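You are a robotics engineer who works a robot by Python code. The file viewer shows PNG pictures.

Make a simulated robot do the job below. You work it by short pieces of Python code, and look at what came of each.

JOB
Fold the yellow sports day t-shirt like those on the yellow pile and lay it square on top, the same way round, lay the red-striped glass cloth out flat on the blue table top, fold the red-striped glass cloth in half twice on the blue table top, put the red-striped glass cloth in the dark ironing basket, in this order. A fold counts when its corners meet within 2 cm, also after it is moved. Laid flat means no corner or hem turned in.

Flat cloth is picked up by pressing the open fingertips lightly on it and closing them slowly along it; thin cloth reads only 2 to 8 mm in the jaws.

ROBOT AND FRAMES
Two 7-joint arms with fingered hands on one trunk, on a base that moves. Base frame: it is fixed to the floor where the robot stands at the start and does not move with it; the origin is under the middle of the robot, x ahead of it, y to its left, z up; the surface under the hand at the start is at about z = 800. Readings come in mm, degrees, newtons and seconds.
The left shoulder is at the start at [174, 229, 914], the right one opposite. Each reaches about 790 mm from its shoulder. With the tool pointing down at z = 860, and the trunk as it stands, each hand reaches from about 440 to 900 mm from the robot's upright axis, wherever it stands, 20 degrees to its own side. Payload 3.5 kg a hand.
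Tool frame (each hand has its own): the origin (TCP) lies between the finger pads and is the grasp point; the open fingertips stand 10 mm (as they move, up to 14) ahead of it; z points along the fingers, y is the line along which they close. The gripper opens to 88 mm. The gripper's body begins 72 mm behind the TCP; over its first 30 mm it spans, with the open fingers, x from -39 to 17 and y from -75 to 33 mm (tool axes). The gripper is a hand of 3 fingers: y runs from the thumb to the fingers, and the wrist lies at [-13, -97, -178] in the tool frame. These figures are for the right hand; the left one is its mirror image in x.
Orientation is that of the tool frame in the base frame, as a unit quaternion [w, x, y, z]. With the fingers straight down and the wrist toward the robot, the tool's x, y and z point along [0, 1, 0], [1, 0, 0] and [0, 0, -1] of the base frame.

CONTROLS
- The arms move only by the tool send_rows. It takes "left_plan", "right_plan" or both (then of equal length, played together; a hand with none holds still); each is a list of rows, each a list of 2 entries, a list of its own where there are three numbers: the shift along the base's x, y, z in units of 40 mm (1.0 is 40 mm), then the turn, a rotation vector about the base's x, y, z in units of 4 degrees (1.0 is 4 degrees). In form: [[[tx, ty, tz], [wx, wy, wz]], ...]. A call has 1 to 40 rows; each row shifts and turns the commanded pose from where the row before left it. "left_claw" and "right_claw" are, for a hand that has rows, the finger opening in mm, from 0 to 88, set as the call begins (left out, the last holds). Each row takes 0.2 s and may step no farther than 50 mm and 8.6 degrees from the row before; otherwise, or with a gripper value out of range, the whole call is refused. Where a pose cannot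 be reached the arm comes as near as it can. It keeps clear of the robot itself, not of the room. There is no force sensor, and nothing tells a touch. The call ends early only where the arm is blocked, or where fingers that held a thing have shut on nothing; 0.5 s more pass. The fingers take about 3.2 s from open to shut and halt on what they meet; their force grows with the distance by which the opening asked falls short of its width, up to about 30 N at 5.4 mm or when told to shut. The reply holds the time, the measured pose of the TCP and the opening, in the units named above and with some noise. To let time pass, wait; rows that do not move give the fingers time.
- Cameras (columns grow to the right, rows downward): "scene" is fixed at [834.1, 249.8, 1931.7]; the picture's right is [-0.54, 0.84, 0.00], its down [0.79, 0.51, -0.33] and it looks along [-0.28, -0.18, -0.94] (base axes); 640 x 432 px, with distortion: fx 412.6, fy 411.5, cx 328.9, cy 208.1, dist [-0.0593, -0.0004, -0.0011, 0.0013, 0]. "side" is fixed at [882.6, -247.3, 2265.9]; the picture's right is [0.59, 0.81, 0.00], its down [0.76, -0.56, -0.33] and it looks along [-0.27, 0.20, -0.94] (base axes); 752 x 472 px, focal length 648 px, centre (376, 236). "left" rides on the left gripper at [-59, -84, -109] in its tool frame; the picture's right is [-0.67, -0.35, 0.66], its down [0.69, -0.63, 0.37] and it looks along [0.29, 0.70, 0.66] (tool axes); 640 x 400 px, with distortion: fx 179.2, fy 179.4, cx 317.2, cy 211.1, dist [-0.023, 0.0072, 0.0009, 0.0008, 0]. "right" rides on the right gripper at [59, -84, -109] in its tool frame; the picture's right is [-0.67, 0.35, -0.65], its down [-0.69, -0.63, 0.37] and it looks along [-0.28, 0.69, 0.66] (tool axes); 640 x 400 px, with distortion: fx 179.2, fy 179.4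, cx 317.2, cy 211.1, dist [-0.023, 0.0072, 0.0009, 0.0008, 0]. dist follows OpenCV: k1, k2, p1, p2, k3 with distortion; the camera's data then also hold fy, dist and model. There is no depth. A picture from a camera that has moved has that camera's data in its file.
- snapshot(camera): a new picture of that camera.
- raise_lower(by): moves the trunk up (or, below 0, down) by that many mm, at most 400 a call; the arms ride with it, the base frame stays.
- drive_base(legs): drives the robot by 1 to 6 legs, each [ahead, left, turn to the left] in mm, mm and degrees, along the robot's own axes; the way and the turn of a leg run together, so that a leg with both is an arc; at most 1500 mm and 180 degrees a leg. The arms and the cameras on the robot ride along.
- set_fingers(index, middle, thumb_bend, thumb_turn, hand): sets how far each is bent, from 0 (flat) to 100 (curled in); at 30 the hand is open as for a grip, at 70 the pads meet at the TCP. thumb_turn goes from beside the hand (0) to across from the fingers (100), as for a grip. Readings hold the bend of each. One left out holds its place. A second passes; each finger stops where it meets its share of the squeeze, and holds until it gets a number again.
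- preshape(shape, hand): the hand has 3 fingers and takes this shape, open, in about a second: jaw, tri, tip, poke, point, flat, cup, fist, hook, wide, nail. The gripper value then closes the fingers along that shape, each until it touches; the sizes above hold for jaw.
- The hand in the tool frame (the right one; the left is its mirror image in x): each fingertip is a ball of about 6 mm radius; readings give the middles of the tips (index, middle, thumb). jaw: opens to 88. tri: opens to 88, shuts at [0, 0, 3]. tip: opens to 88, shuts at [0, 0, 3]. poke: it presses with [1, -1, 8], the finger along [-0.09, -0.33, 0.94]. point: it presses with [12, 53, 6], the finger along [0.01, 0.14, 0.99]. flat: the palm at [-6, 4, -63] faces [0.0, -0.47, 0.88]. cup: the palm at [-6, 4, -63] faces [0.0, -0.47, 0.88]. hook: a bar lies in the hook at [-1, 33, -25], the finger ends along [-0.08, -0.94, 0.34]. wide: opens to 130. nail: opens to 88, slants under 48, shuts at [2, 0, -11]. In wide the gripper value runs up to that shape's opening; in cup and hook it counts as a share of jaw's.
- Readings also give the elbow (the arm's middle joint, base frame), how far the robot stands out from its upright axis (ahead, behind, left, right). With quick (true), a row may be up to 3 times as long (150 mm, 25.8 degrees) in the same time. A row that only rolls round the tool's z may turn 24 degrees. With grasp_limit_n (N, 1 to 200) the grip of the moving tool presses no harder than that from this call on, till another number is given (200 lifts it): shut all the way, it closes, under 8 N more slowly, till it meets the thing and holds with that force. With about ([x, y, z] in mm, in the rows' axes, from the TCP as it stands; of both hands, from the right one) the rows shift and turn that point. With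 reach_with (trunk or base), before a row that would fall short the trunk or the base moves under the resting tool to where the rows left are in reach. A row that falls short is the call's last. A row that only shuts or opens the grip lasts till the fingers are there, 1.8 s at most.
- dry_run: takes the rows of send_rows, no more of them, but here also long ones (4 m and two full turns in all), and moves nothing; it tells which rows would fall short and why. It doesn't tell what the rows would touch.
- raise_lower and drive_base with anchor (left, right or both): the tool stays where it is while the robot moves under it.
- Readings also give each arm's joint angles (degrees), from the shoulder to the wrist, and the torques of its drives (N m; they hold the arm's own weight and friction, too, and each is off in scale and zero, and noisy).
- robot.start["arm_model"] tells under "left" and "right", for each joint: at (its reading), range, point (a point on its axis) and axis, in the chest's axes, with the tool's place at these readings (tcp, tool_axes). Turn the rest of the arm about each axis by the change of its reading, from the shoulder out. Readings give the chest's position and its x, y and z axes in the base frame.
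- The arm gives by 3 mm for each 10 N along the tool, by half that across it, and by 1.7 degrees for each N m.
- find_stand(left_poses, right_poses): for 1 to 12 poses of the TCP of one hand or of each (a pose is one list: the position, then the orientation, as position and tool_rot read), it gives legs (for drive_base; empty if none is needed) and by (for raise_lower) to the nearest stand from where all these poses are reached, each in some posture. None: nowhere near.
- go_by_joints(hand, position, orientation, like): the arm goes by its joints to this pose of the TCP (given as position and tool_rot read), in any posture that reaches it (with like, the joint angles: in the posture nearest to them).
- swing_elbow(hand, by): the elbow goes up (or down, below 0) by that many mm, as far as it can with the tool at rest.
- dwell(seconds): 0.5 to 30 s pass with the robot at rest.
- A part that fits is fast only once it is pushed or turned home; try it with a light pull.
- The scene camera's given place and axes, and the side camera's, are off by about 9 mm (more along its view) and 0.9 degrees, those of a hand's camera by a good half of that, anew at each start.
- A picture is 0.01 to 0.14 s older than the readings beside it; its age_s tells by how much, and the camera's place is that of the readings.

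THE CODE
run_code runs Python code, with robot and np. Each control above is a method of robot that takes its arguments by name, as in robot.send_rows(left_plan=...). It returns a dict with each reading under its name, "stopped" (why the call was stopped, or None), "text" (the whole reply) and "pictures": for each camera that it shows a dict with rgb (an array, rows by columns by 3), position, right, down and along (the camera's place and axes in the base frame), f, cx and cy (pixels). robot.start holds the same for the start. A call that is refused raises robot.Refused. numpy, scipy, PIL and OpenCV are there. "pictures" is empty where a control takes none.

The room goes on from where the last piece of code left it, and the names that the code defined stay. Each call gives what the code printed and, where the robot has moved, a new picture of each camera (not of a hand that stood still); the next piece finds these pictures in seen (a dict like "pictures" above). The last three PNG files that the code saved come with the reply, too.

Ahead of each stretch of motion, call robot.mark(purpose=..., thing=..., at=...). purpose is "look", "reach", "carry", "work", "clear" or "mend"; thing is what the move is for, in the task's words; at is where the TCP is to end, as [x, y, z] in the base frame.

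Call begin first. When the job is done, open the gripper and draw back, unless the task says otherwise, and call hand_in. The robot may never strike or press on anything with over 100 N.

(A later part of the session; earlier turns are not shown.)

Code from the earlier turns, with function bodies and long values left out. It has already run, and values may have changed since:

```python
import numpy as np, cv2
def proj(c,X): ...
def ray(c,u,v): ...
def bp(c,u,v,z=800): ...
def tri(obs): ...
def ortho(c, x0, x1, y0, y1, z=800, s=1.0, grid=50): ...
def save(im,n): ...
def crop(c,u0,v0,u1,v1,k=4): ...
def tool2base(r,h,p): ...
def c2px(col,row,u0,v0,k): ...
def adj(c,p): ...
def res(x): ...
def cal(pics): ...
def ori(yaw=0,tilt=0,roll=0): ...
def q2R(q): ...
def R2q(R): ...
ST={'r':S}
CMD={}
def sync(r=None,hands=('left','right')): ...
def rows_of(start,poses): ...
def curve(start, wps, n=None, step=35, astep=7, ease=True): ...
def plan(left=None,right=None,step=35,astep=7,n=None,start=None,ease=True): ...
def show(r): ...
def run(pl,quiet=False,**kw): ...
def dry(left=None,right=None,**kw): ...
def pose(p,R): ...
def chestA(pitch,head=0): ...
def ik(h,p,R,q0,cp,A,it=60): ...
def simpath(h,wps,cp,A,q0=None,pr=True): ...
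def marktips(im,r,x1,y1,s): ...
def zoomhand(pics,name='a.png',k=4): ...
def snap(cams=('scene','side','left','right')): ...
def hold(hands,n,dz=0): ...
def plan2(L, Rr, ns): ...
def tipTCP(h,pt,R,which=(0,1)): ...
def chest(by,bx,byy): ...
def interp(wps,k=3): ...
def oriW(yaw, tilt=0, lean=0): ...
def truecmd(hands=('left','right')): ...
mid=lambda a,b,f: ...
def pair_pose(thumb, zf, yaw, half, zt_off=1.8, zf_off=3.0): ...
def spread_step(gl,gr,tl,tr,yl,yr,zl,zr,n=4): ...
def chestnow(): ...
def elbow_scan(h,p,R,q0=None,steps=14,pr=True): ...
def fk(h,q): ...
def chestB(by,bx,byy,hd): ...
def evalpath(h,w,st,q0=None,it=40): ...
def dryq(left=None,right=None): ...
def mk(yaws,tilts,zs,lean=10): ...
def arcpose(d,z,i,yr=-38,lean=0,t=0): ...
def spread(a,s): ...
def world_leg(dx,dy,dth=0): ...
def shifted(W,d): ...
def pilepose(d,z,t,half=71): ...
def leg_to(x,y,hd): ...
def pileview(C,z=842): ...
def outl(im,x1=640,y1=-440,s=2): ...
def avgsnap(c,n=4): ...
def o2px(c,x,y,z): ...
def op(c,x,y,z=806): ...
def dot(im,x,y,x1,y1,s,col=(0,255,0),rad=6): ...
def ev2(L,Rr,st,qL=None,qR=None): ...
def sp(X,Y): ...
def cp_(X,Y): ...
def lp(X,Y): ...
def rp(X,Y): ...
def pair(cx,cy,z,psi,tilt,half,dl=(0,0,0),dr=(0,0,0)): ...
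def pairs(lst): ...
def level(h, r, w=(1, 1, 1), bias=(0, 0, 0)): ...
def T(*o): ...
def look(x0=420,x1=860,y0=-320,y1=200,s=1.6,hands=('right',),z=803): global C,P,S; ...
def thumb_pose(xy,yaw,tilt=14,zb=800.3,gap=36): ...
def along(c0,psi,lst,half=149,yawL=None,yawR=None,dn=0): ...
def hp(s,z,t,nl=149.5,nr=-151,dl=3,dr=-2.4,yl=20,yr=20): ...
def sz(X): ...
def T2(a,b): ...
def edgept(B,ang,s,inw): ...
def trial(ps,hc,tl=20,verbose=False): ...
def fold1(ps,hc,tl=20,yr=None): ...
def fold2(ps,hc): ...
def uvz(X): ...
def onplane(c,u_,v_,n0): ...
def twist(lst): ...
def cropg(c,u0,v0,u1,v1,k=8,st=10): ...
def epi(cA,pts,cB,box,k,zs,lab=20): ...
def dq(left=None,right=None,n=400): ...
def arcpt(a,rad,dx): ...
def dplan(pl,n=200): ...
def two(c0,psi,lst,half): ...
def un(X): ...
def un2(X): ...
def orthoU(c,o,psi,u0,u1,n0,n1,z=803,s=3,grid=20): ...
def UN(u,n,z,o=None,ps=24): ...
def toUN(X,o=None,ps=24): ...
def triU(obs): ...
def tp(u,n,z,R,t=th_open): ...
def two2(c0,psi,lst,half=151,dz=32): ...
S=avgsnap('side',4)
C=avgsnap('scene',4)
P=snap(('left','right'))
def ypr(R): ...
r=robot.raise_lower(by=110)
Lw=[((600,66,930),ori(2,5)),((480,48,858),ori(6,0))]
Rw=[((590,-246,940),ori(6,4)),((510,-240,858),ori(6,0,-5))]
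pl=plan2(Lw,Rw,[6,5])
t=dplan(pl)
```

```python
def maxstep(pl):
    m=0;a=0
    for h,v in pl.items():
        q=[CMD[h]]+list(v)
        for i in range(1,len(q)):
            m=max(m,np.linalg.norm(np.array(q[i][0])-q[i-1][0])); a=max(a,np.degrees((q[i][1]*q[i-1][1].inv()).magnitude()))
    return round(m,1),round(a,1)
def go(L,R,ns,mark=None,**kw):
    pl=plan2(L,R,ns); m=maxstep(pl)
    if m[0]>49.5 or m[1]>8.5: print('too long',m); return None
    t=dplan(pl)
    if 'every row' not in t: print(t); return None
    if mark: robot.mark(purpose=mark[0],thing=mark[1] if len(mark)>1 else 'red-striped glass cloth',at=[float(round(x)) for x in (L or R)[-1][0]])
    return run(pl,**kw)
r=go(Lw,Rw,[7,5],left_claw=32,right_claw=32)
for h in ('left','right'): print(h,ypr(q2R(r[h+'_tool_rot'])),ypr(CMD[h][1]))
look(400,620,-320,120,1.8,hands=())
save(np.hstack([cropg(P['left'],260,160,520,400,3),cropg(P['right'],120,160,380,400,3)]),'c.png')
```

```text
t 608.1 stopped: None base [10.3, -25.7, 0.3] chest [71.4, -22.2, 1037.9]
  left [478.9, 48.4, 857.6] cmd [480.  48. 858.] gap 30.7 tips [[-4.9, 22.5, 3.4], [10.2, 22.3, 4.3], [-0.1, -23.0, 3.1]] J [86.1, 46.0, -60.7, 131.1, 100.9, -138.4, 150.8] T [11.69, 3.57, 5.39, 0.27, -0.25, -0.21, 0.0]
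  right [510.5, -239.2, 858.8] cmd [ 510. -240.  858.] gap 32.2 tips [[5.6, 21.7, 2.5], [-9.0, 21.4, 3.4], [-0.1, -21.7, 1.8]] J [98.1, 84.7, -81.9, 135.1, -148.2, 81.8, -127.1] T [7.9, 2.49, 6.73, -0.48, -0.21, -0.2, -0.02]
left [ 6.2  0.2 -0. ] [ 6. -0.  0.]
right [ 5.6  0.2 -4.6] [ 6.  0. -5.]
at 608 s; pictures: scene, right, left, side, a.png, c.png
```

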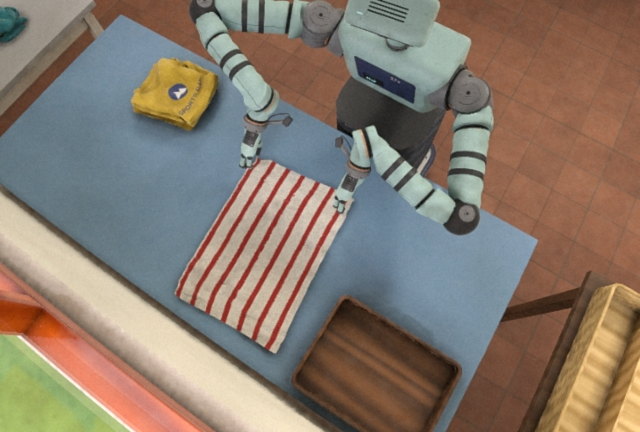

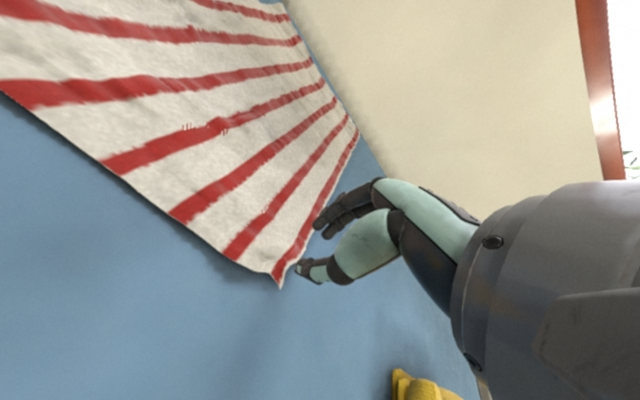

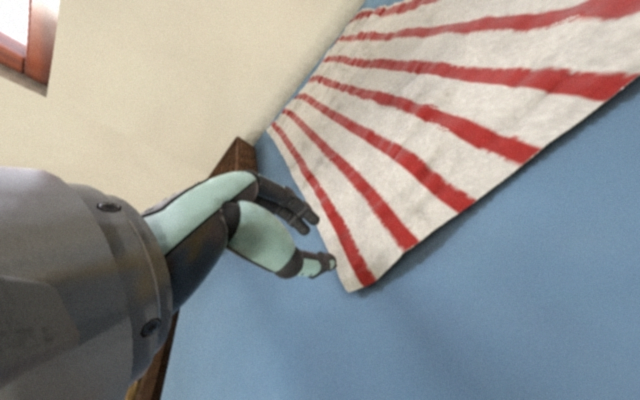

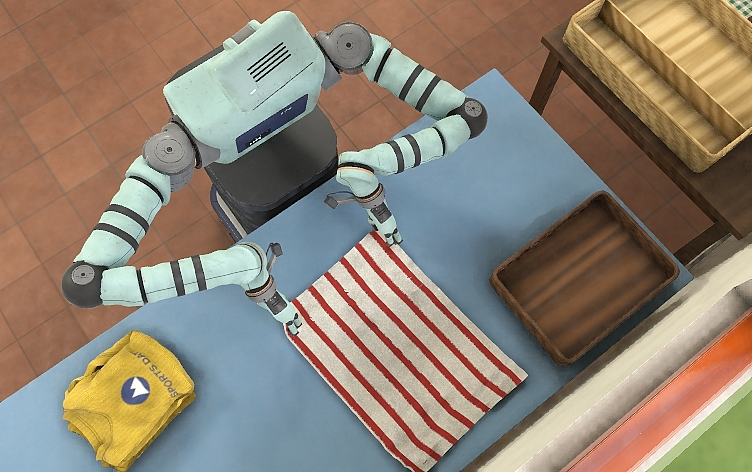

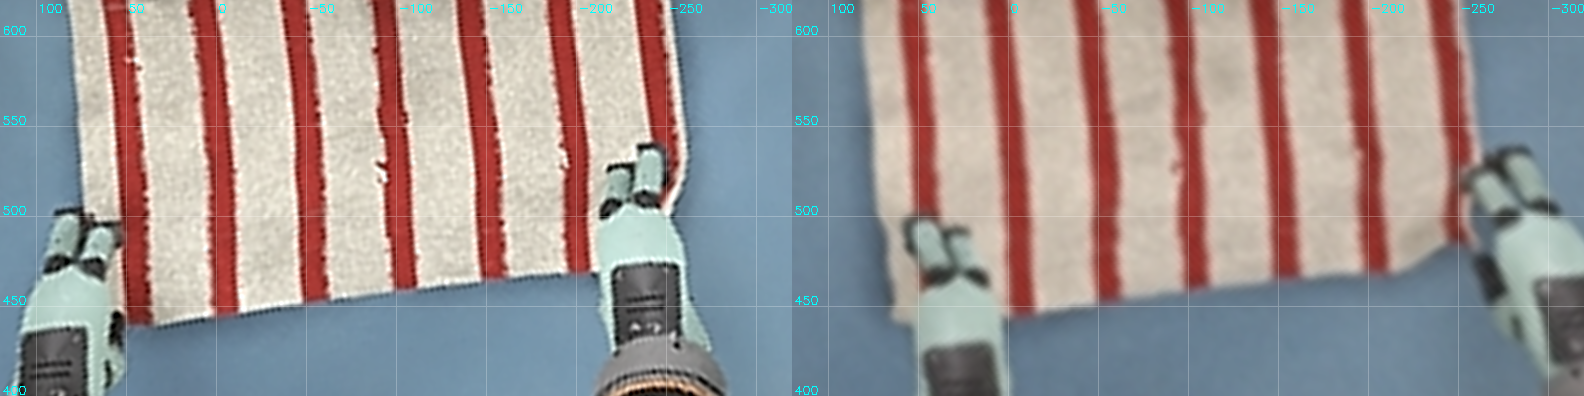

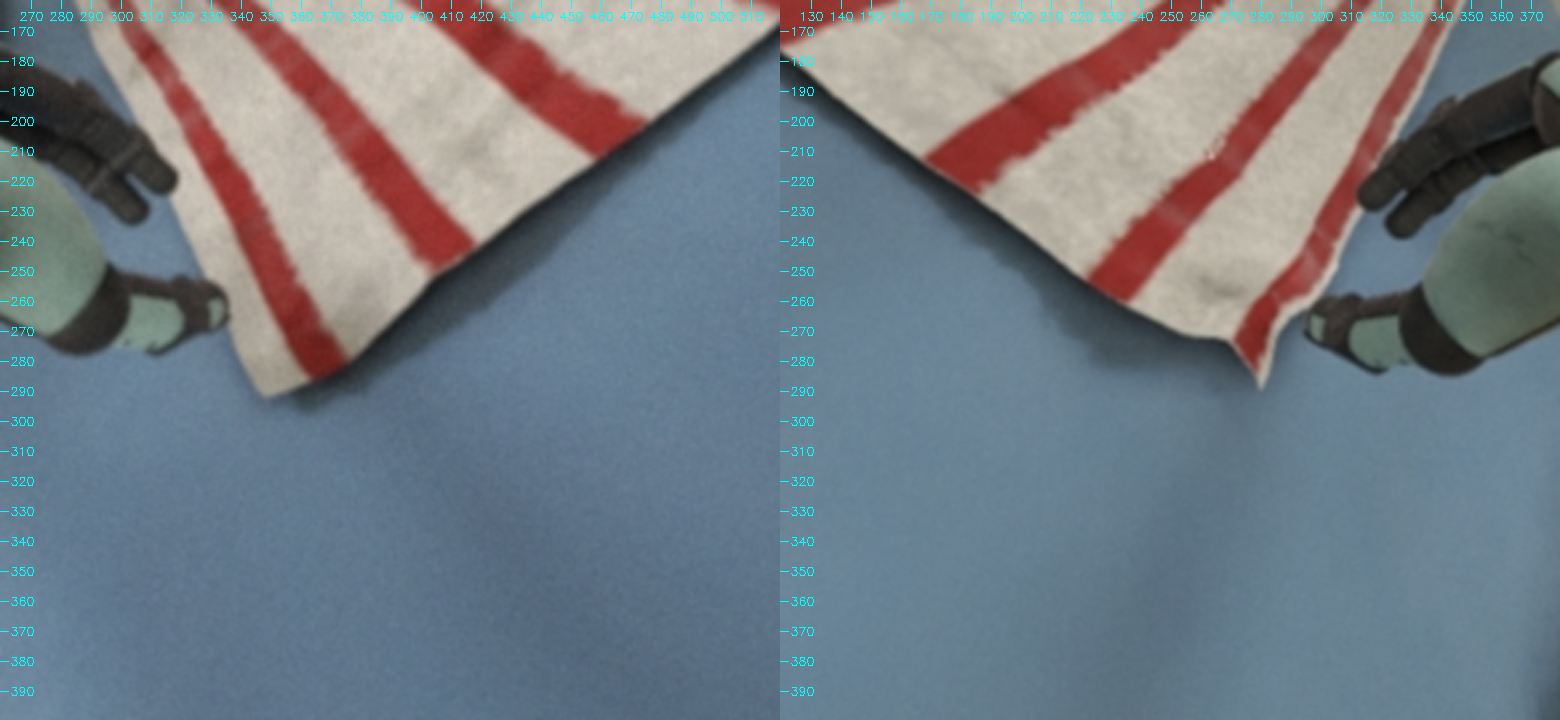

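```python
R_=P['right']; L_=P['left']
for k,a,b in (('tip',(280.3,290),(256.6,155.2)),('s7in',(270.7,273),(260.3,159.3)),('s6out',(236.5,261),(271.8,160.3)),('s6in',(222,253),(275.5,163))):
    X,e=tri([(R_,*a),(C,*b)]); print(k,X.round(1),np.round(e,1))
for a in ((297,262),(289,265),(303,250),(255,272),(187,225),(167,213)): print(a,[bp(R_,*a,z=z)[:2].round() for z in (806,812,818)])
for a in ((349,292.5),(364,286.5),(376,280),(404,251),(418,241),(335,265),(318,225)): print('L',a,[bp(L_,*a,z=z)[:2].round() for z in (806,810,814)])
X,e=tri([(L_,349,292.5),(C,354,197.5)]); print(X,e)
save(np.hstack([cropg(R_,200,210,320,310,7),cropg(C,335,180,375,220,16)[:640].repeat(1,0)[:640].copy() if False else cv2.resize(cropg(C,335,180,375,220,16),(700,700))]),'c.png')
```

```text
tip [ 483.6 -257.6  814.3] [0.1 0.1]
s7in [ 488.5 -240.1  813.6] [0.1 0.1]
s6out [ 473.5 -208.1  816.4] [0.6 0.6]
s6in [ 472.5 -196.3  809.1] [0.7 0.7]
(297, 262) [array([ 522., -261.]), array([ 518., -258.]), array([ 515., -255.])]
(289, 265) [array([ 512., -255.]), array([ 509., -252.]), array([ 505., -249.])]
(303, 250) [array([ 539., -259.]), array([ 535., -256.]), array([ 530., -253.])]
(255, 272) [array([ 482., -230.]), array([ 480., -228.]), array([ 477., -226.])]
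(187, 225) [array([ 470., -163.]), array([ 468., -164.]), array([ 467., -164.])]
(167, 213) [array([ 467., -148.]), array([ 465., -150.]), array([ 463., -151.])]
L (349, 292.5) [array([447.,  66.]), array([446.,  64.]), array([445.,  62.])]
L (364, 286.5) [array([445.,  50.]), array([444.,  48.]), array([443.,  46.])]
L (376, 280) [array([445.,  37.]), array([443.,  35.]), array([442.,  34.])]
L (404, 251) [array([453.,   3.]), array([452.,   2.]), array([450.,   2.])]
L (418, 241) [array([454., -11.]), array([453., -11.]), array([451., -11.])]
L (335, 265) [array([478.,  70.]), array([476.,  67.]), array([474.,  65.])]
L (318, 225) [array([535.,  72.]), array([532.,  69.]), array([529.,  67.])]
[442.95854295  62.52461111 815.14209834] [1.8151793347500826, 1.8151793347499898]
at 608 s; pictures: c.png
```

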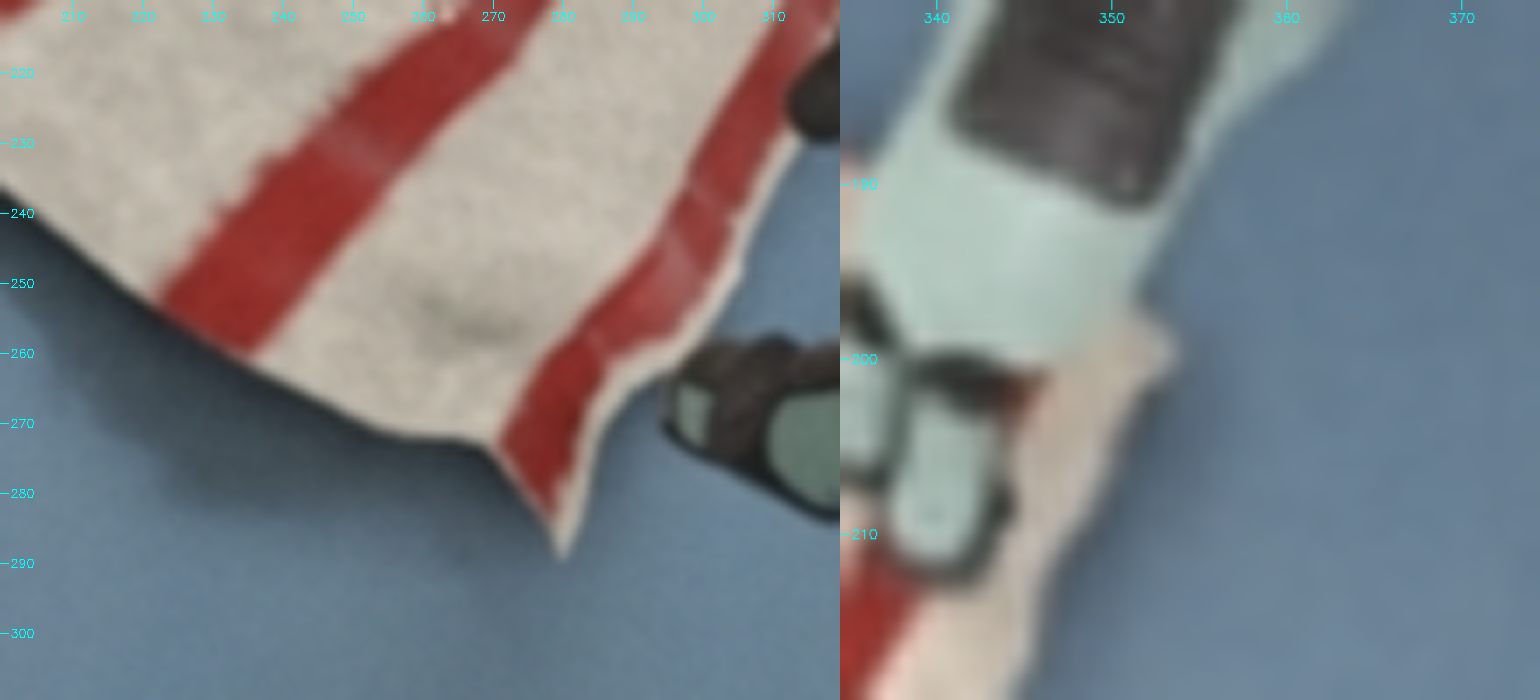

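```python
Lw=[((479.5,43,825),ori(6,0)),((479.5,43,808.3),ori(6,0))]
Rw=[((514.5,-232.5,825),ori(6,0,-5)),((514.5,-232.5,808.3),ori(6,0,-5))]
r=go(Lw,Rw,[2,2],mark=('reach',))
look(400,620,-320,120,1.8,hands=())
save(np.hstack([cropg(P['left'],270,170,430,330,5),cropg(P['right'],210,170,370,330,5)]),'c.png')
```

```text
t 609.2 stopped: None base [10.3, -25.7, 0.3] chest [69.8, -22.2, 1038.4]
  left [477.8, 42.9, 810.7] cmd [479.5  43.  808.3] gap 31.1 tips [[-4.9, 22.5, 3.4], [10.1, 21.7, 2.9], [-0.1, -22.7, 1.5]] J [78.9, 42.8, -63.3, 129.2, 89.1, -135.7, 147.3] T [8.41, 2.01, 3.2, 0.71, 0.42, 0.4, -0.03]
  right [514.2, -231.2, 810.5] cmd [ 514.5 -232.5  808.3] gap 32.6 tips [[5.6, 21.7, 2.5], [-9.0, 21.4, 3.4], [-0.1, -21.7, 1.8]] J [92.1, 79.5, -84.8, 132.8, -157.4, 80.2, -121.7] T [6.12, 2.78, 4.45, 0.87, 0.25, -0.01, -0.01]
at 609 s; pictures: scene, right, left, side, a.png, c.png
```

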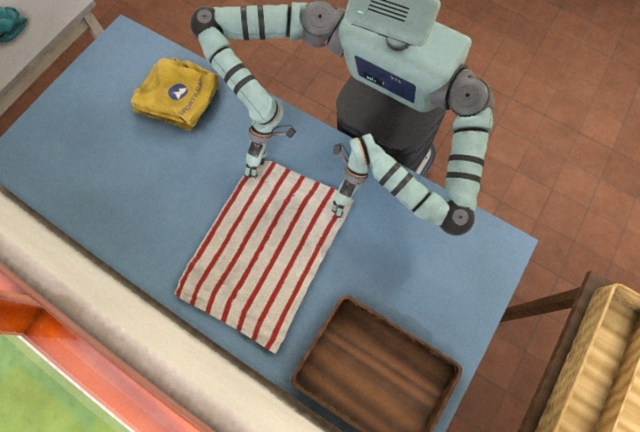

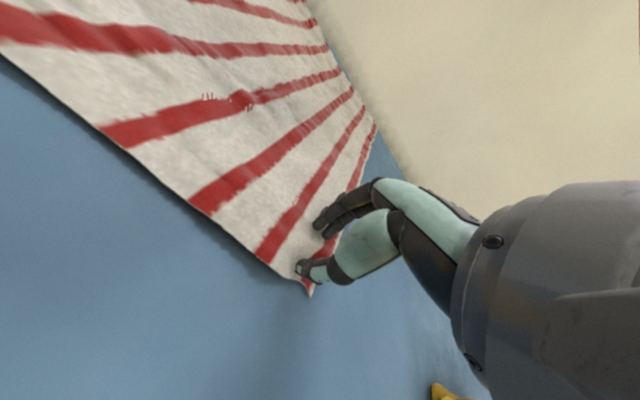

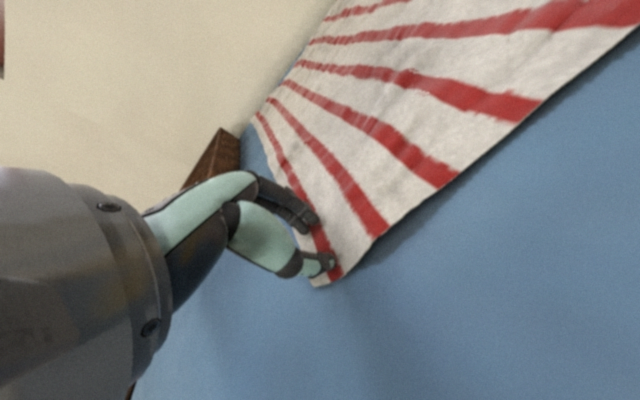

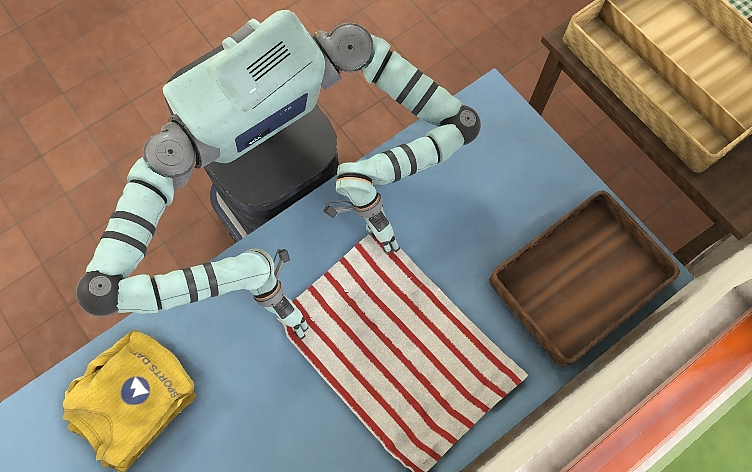

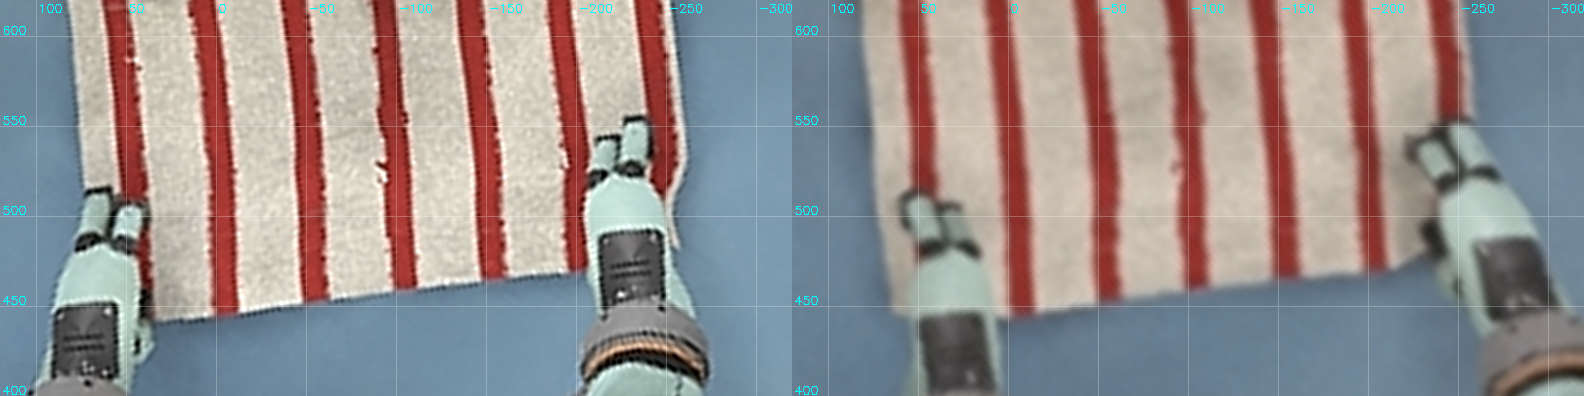

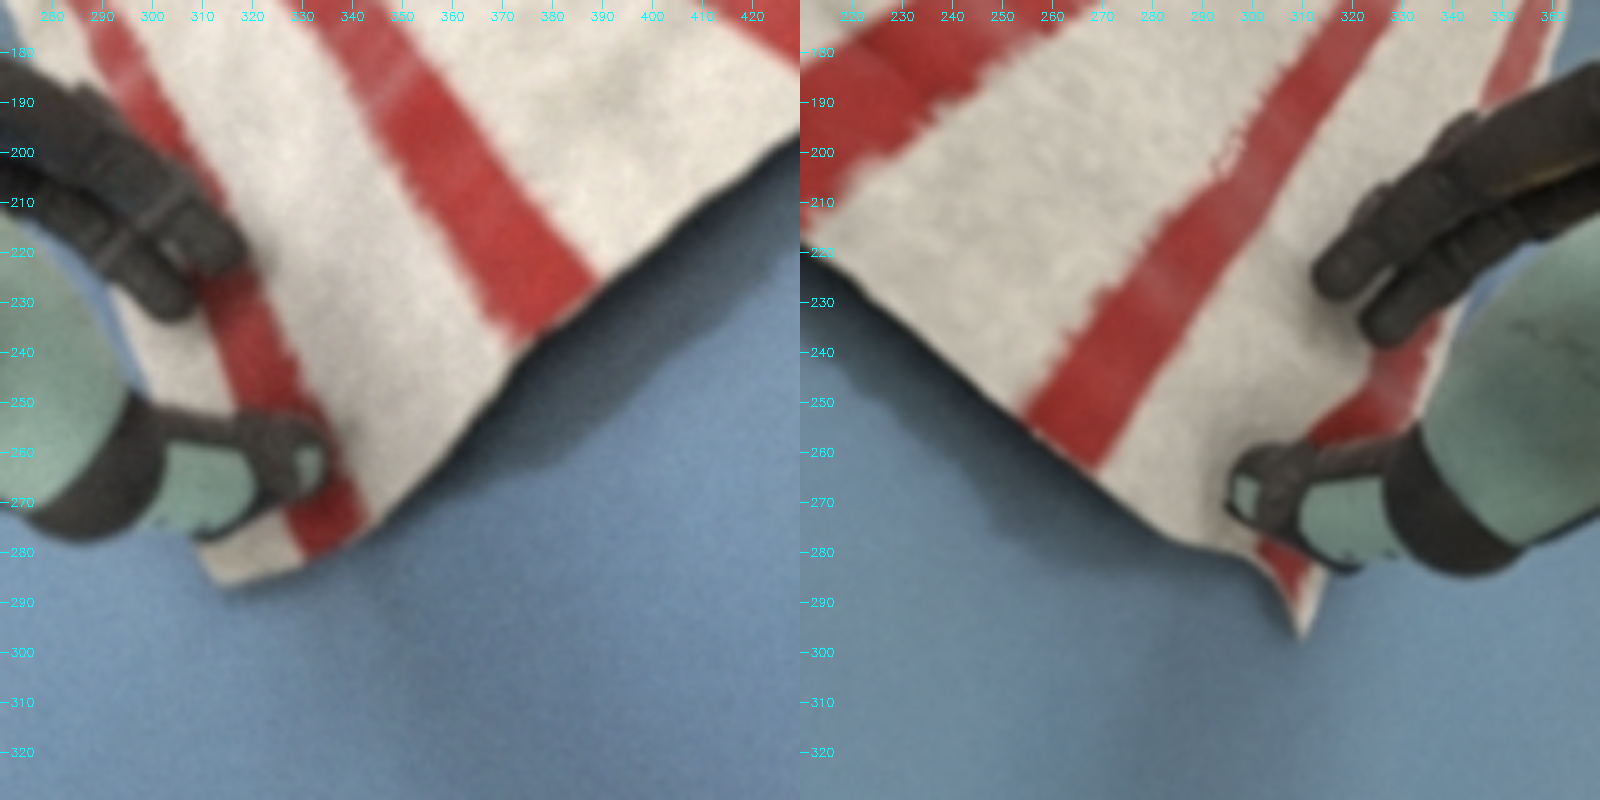

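```python
pre={h:np.array(ST['r'][h+'_position']) for h in ('left','right')}
r=run(hold(('left','right'),6),left_claw=0,right_claw=0)
look(400,620,-320,120,1.8,hands=())
save(np.hstack([cropg(P['left'],270,170,430,330,5),cropg(P['right'],210,170,370,330,5)]),'c.png')
```

```text
t 612.2 stopped: None base [10.3, -25.7, 0.3] chest [69.0, -21.9, 1038.2]
  left [477.2, 42.7, 811.3] cmd [479.5  43.  808.3] gap 0.0 tips [[-4.4, 1.1, 3.3], [9.6, 2.5, 2.9], [-0.3, -9.7, 2.6]] J [79.0, 42.8, -63.3, 129.1, 89.4, -135.7, 147.3] T [8.79, 3.61, 2.79, 0.02, 0.14, -0.05, 0.0]
  right [514.0, -230.6, 811.7] cmd [ 514.5 -232.5  808.3] gap 0.0 tips [[5.1, 0.5, 2.7], [-10.1, 1.5, 4.0], [-1.1, -9.5, 3.3]] J [92.2, 79.5, -84.7, 132.8, -157.2, 80.2, -121.8] T [5.92, 3.23, 3.38, -0.06, 0.19, 0.4, -0.09]
at 612 s; pictures: scene, right, left, side, a.png, c.png
```

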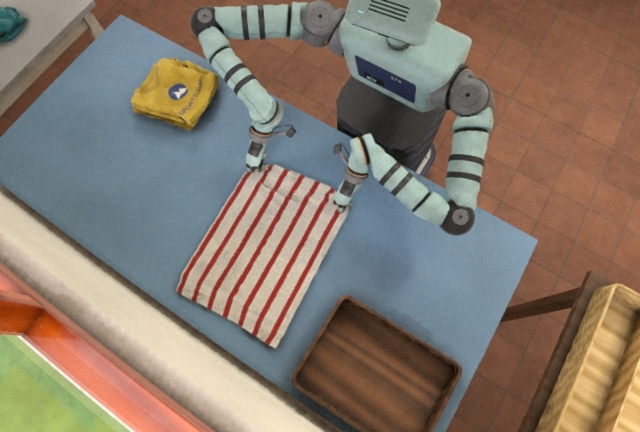

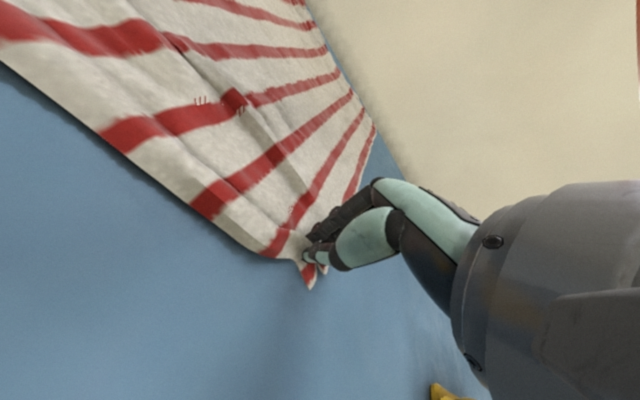

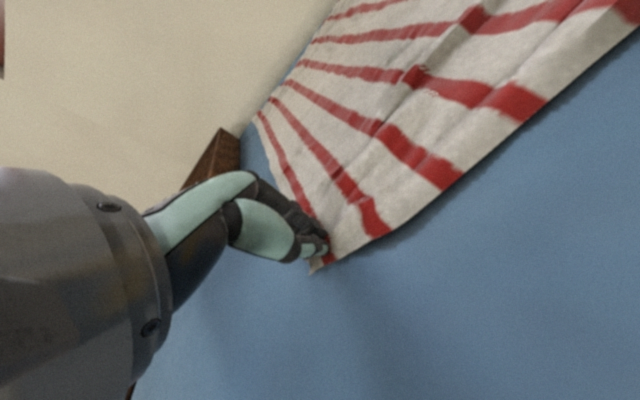

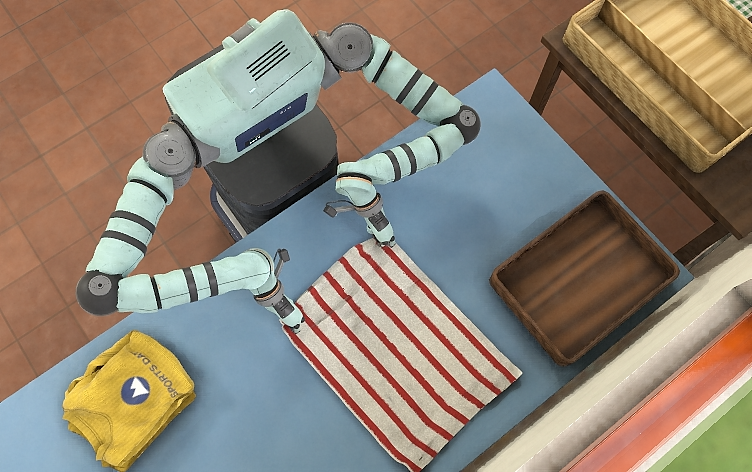

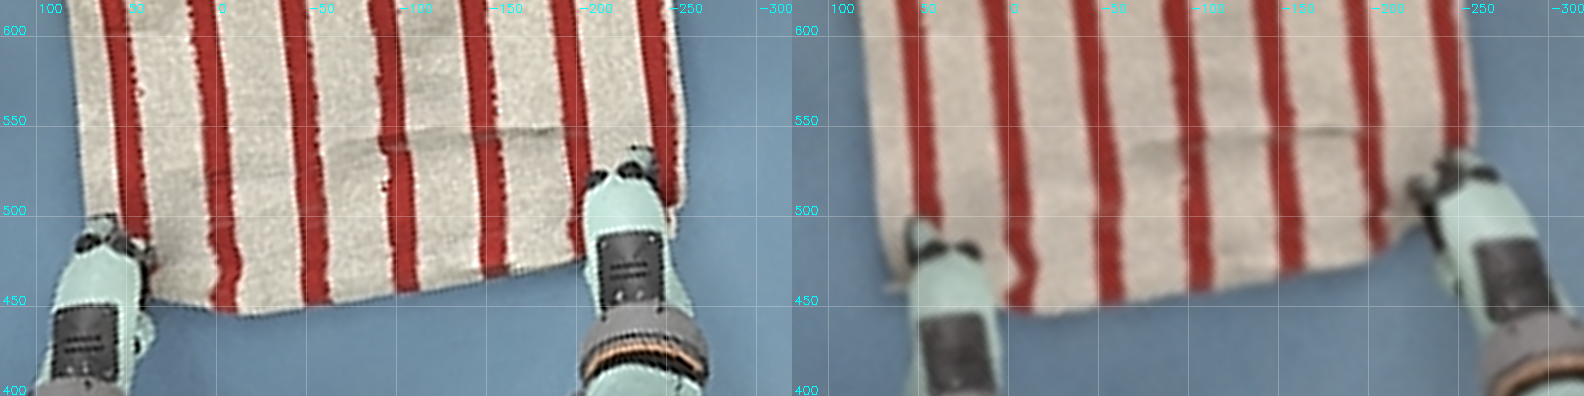

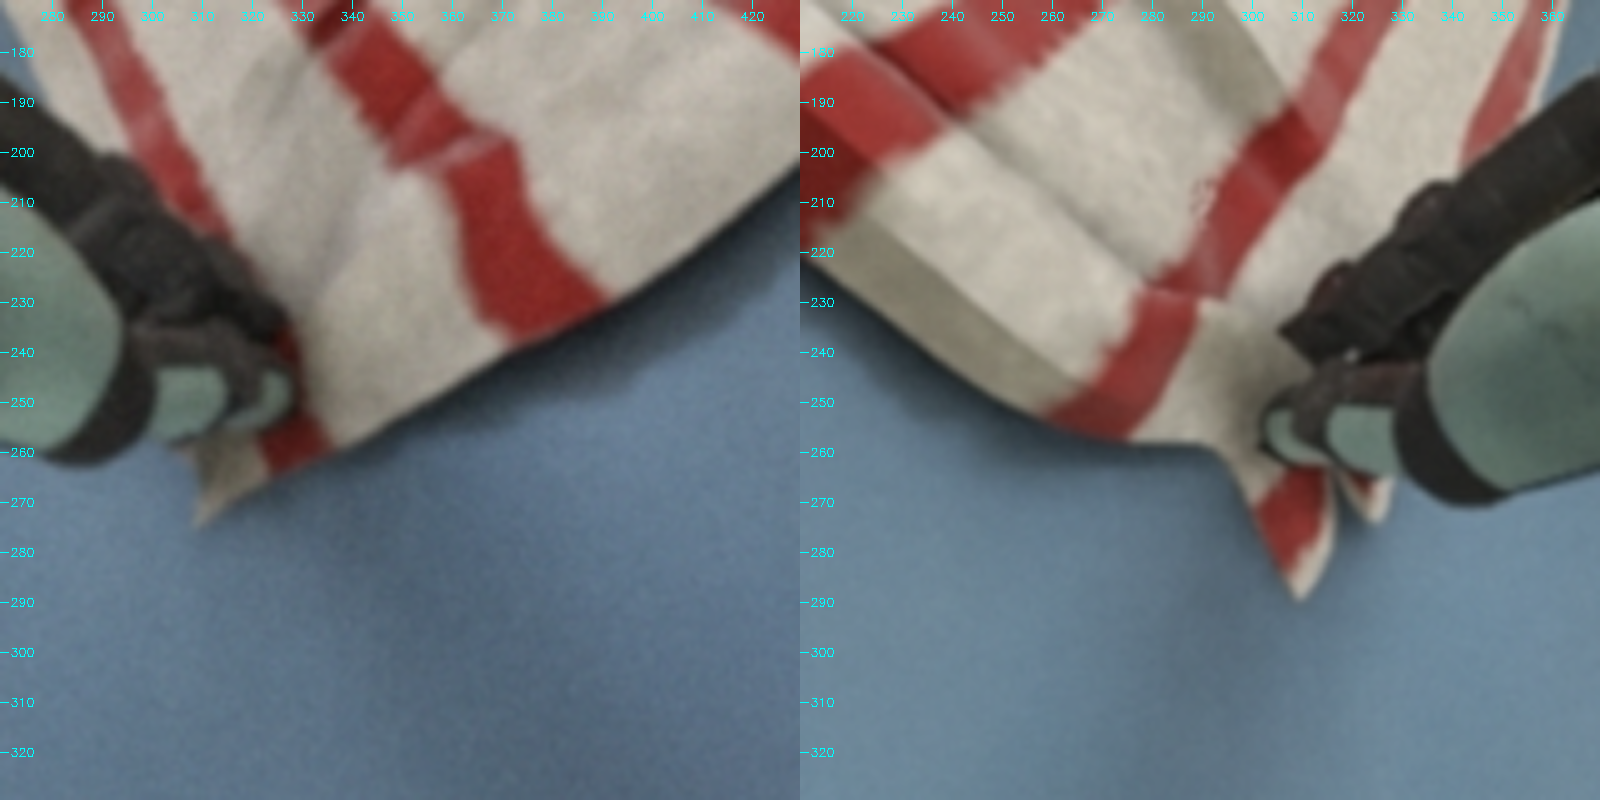

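```python
save(np.hstack([ortho(S,840,980,-260,160,z=808,s=1.9),ortho(C,840,980,-260,160,z=808,s=1.9)]),'a.png')
save(np.vstack([ortho(S,860,960,-240,140,z=808,s=4),ortho(C,860,960,-240,140,z=808,s=4)]),'b.png')
```

```text
at 612 s; pictures: a.png, b.png
```

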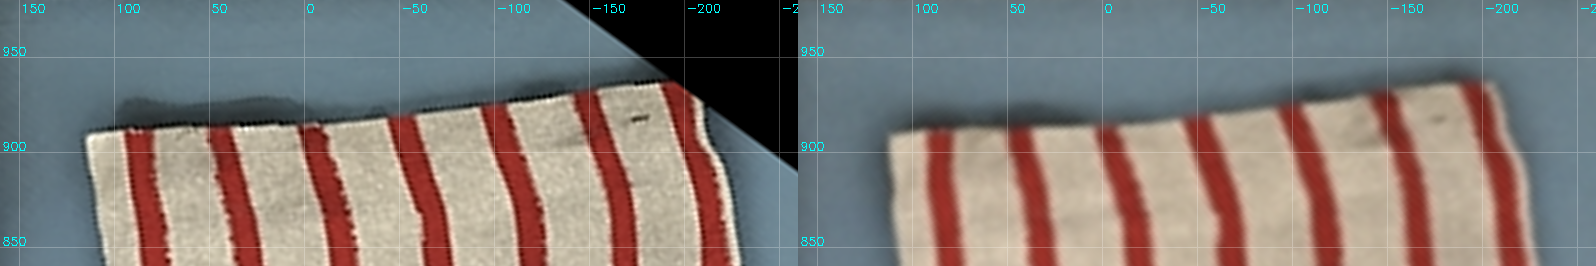

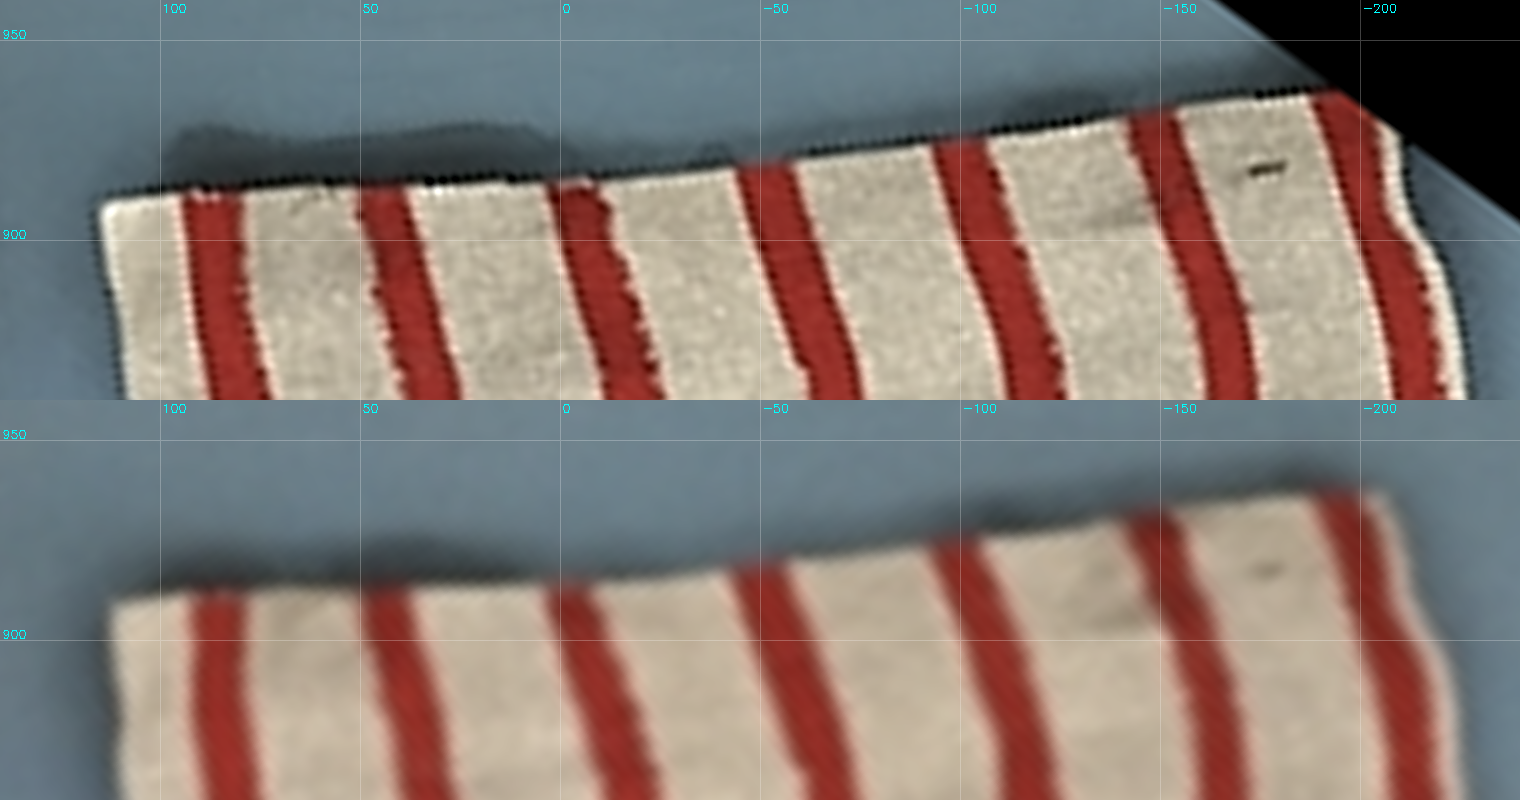

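```python
def F1(c,ps,yl=None,yr=None,half=138):
    yl=ps if yl is None else yl; yr=ps if yr is None else yr
    return two2(c,ps,[(0,1262,yl-8,18,min(yr,8),22),(130,1165,yl-5,18,min(yr,10),20),(285,1020,yl-5,16,min(yr,12),18),(200,1005,yl,12,min(yr,16),14),(90,900,yl,3,yr,4),(50,825,yl,0,yr,0),(50,815,yl,0,yr,0)],half=half,dz=5)
for c in ((490,-100),(510,-110),(530,-120),(530,-90)):
    for ps in (15,20,25,30):
        L,Rr=F1(c,ps)
        L0=[((490,45,900),ori(4,4)),((480,40,1100),ori(2,12))]; R0_=[((520,-232,900),ori(6,5,-3)),((525,-232,1100),ori(6,15))]
        print(c,ps,dq(L0+L,R0_+Rr,n=130))
```

```text
(490, -100) 15 every row is in reach
(490, -100) 20 every row is in reach
(490, -100) 25 every row is in reach
(490, -100) 30 every row is in reach
(510, -110) 15 every row is in reach
(510, -110) 20 every row is in reach
(510, -110) 25 every row is in reach
(510, -110) 30 every row is in reach
(530, -120) 15 right hand would fall short: row 5 (row 5: joint 7 at its end (1 is at the shoulder); short by 19.0 mm and 0.0 degrees; another po
(530, -120) 20 right hand would fall short: row 5 (row 5: joint 7 at its end (1 is at the shoulder); short by 18.0 mm and 1.0 degrees; another po
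(530, -120) 25 right hand would fall short: row 5 (row 5: joint 7 at its end (1 is at the shoulder); short by 17.0 mm and 1.0 degrees; another po
(530, -120) 30 right hand would fall short: row 5 (row 5: joint 7 at its end (1 is at the shoulder); short by 17.0 mm and 0.0 degrees; another po
(530, -90) 15 right hand would fall short: row 5 (row 5: joint 7 at its end (1 is at the shoulder); short by 9.0 mm and 1.0 degrees; another pos
(530, -90) 20 right hand would fall short: row 5 (row 5: joint 7 at its end (1 is at the shoulder); short by 17.0 mm and 0.0 degrees; another po
(530, -90) 25 right hand would fall short: row 5 (row 5: joint 7 at its end (1 is at the shoulder); short by 18.0 mm and 0.0 degrees; another po
(530, -90) 30 right hand would fall short: row 5 (row 5: joint 7 at its end (1 is at the shoulder); short by 22.0 mm and 0.0 degrees; another po
at 612 s; pictures: scene, side
```

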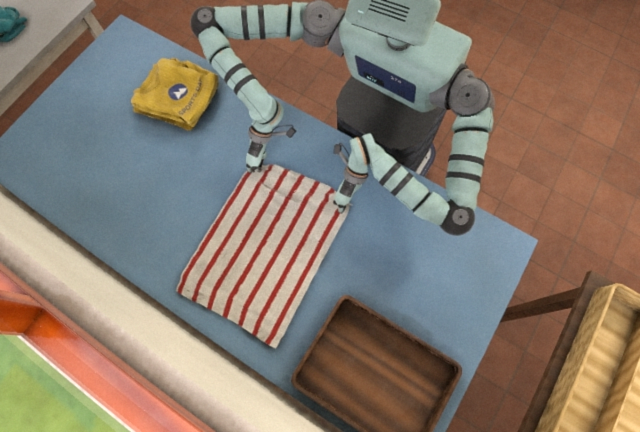

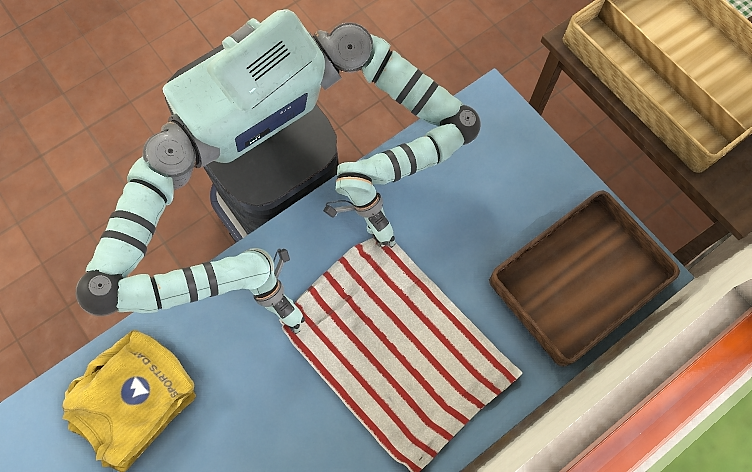

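```python
def F2(c,ps,inn=37,e0=22,e1=214,side=1):
    o=np.array(c,float); nn=side*(162-inn)
    L=[(UN(e1,nn,z,o,ps),ori(ps-90+dy,t)) for z,dy,t in ((900,35,6),(850,0,0),(809,0,0),(900,5,5))]
    Rr=[(UN(e0,nn,z,o,ps),ori(ps-90+dy,t)) for z,dy,t in ((900,35,6),(850,0,0),(809,0,0),(900,5,5))]
    return L,Rr
for c in ((490,-100),(500,-120),(510,-110),(505,-150)):
    for ps in (15,22,30):
        L,Rr=F2(c,ps)
        print(c,ps,L[2][0].round(),Rr[2][0].round(),dq([((520,90,900),ori(-5,4))]+L,[((520,-200,900),ori(-5,5))]+Rr,n=200))
```

```text
(490, -100) 15 [664.  76. 809.] [479.  26. 809.] every row is in reach
(490, -100) 22 [642.  96. 809.] [464.  24. 809.] every row is in reach
(490, -100) 30 [613. 115. 809.] [447.  19. 809.] every row is in reach
(500, -120) 15 [674.  56. 809.] [489.   6. 809.] every row is in reach
(500, -120) 22 [652.  76. 809.] [474.   4. 809.] every row is in reach
(500, -120) 30 [623.  95. 809.] [457.  -1. 809.] every row is in reach
(510, -110) 15 [684.  66. 809.] [499.  16. 809.] every row is in reach
(510, -110) 22 [662.  86. 809.] [484.  14. 809.] every row is in reach
(510, -110) 30 [633. 105. 809.] [467.   9. 809.] every row is in reach
(505, -150) 15 [679.  26. 809.] [494. -24. 809.] every row is in reach
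(505, -150) 22 [657.  46. 809.] [479. -26. 809.] every row is in reach
(505, -150) 30 [628.  65. 809.] [462. -31. 809.] every row is in reach
at 612 s; pictures: scene, side
```

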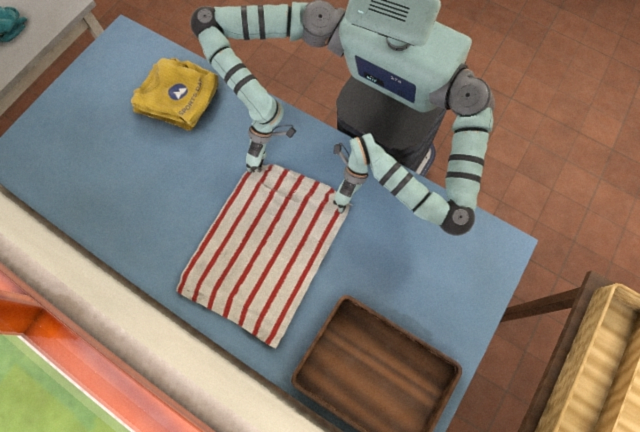

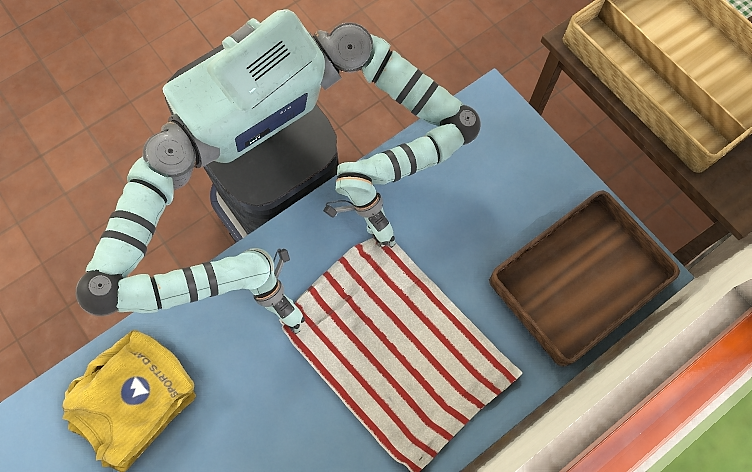

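```python
c1=(497,-115); ps1=20
Lh,Rh=two2(c1,ps1,[(0,1268,10,18,8,22)],half=137.5,dz=10)
Lw=[((479,42,860),ori(6,2)),((470,32,1050),ori(8,10))]+Lh
Rw=[((516,-232,857),ori(6,3,-4)),((527,-237,1043),ori(7,13,0))]+Rh
plH=plan2(Lw,Rw,[3,6,8]); print(maxstep(plH),dplan(plH))
robot.mark(purpose='work',thing='red-striped glass cloth',at=Lh[0][0].round().tolist())
r=run({h:v[:5] for h,v in plH.items()})
P=snap(('left','right'))
save(np.hstack([cropg(P['left'],220,120,480,380,3),cropg(P['right'],160,120,420,380,3)]),'c.png')
```

```text
(np.float64(35.2), np.float64(1.8)) every row is in reach
t 613.8 stopped: None base [10.3, -25.7, 0.3] chest [71.8, -22.3, 1037.7]
  left [476.6, 39.8, 915.2] cmd [477.2  39.8 915.4] gap 0.0 tips [[-4.9, 0.2, 3.2], [9.3, 1.1, 3.2], [-0.2, -6.1, 3.1]] J [103.1, 48.9, -67.2, 132.3, 108.8, -135.2, 156.7] T [12.41, 3.48, 5.34, -0.34, -0.28, -0.32, -0.01]
  right [519.0, -232.0, 911.2] cmd [ 518.6 -232.9  910.7] gap 0.0 tips [[5.1, 0.5, 2.7], [-10.6, 1.1, 5.3], [-1.1, -9.5, 3.3]] J [101.7, 88.0, -77.0, 136.6, -145.1, 81.3, -127.4] T [7.63, 2.77, 6.52, -0.77, -0.37, -0.08, 0.04]
at 614 s; pictures: scene, right, left, side, c.png
```

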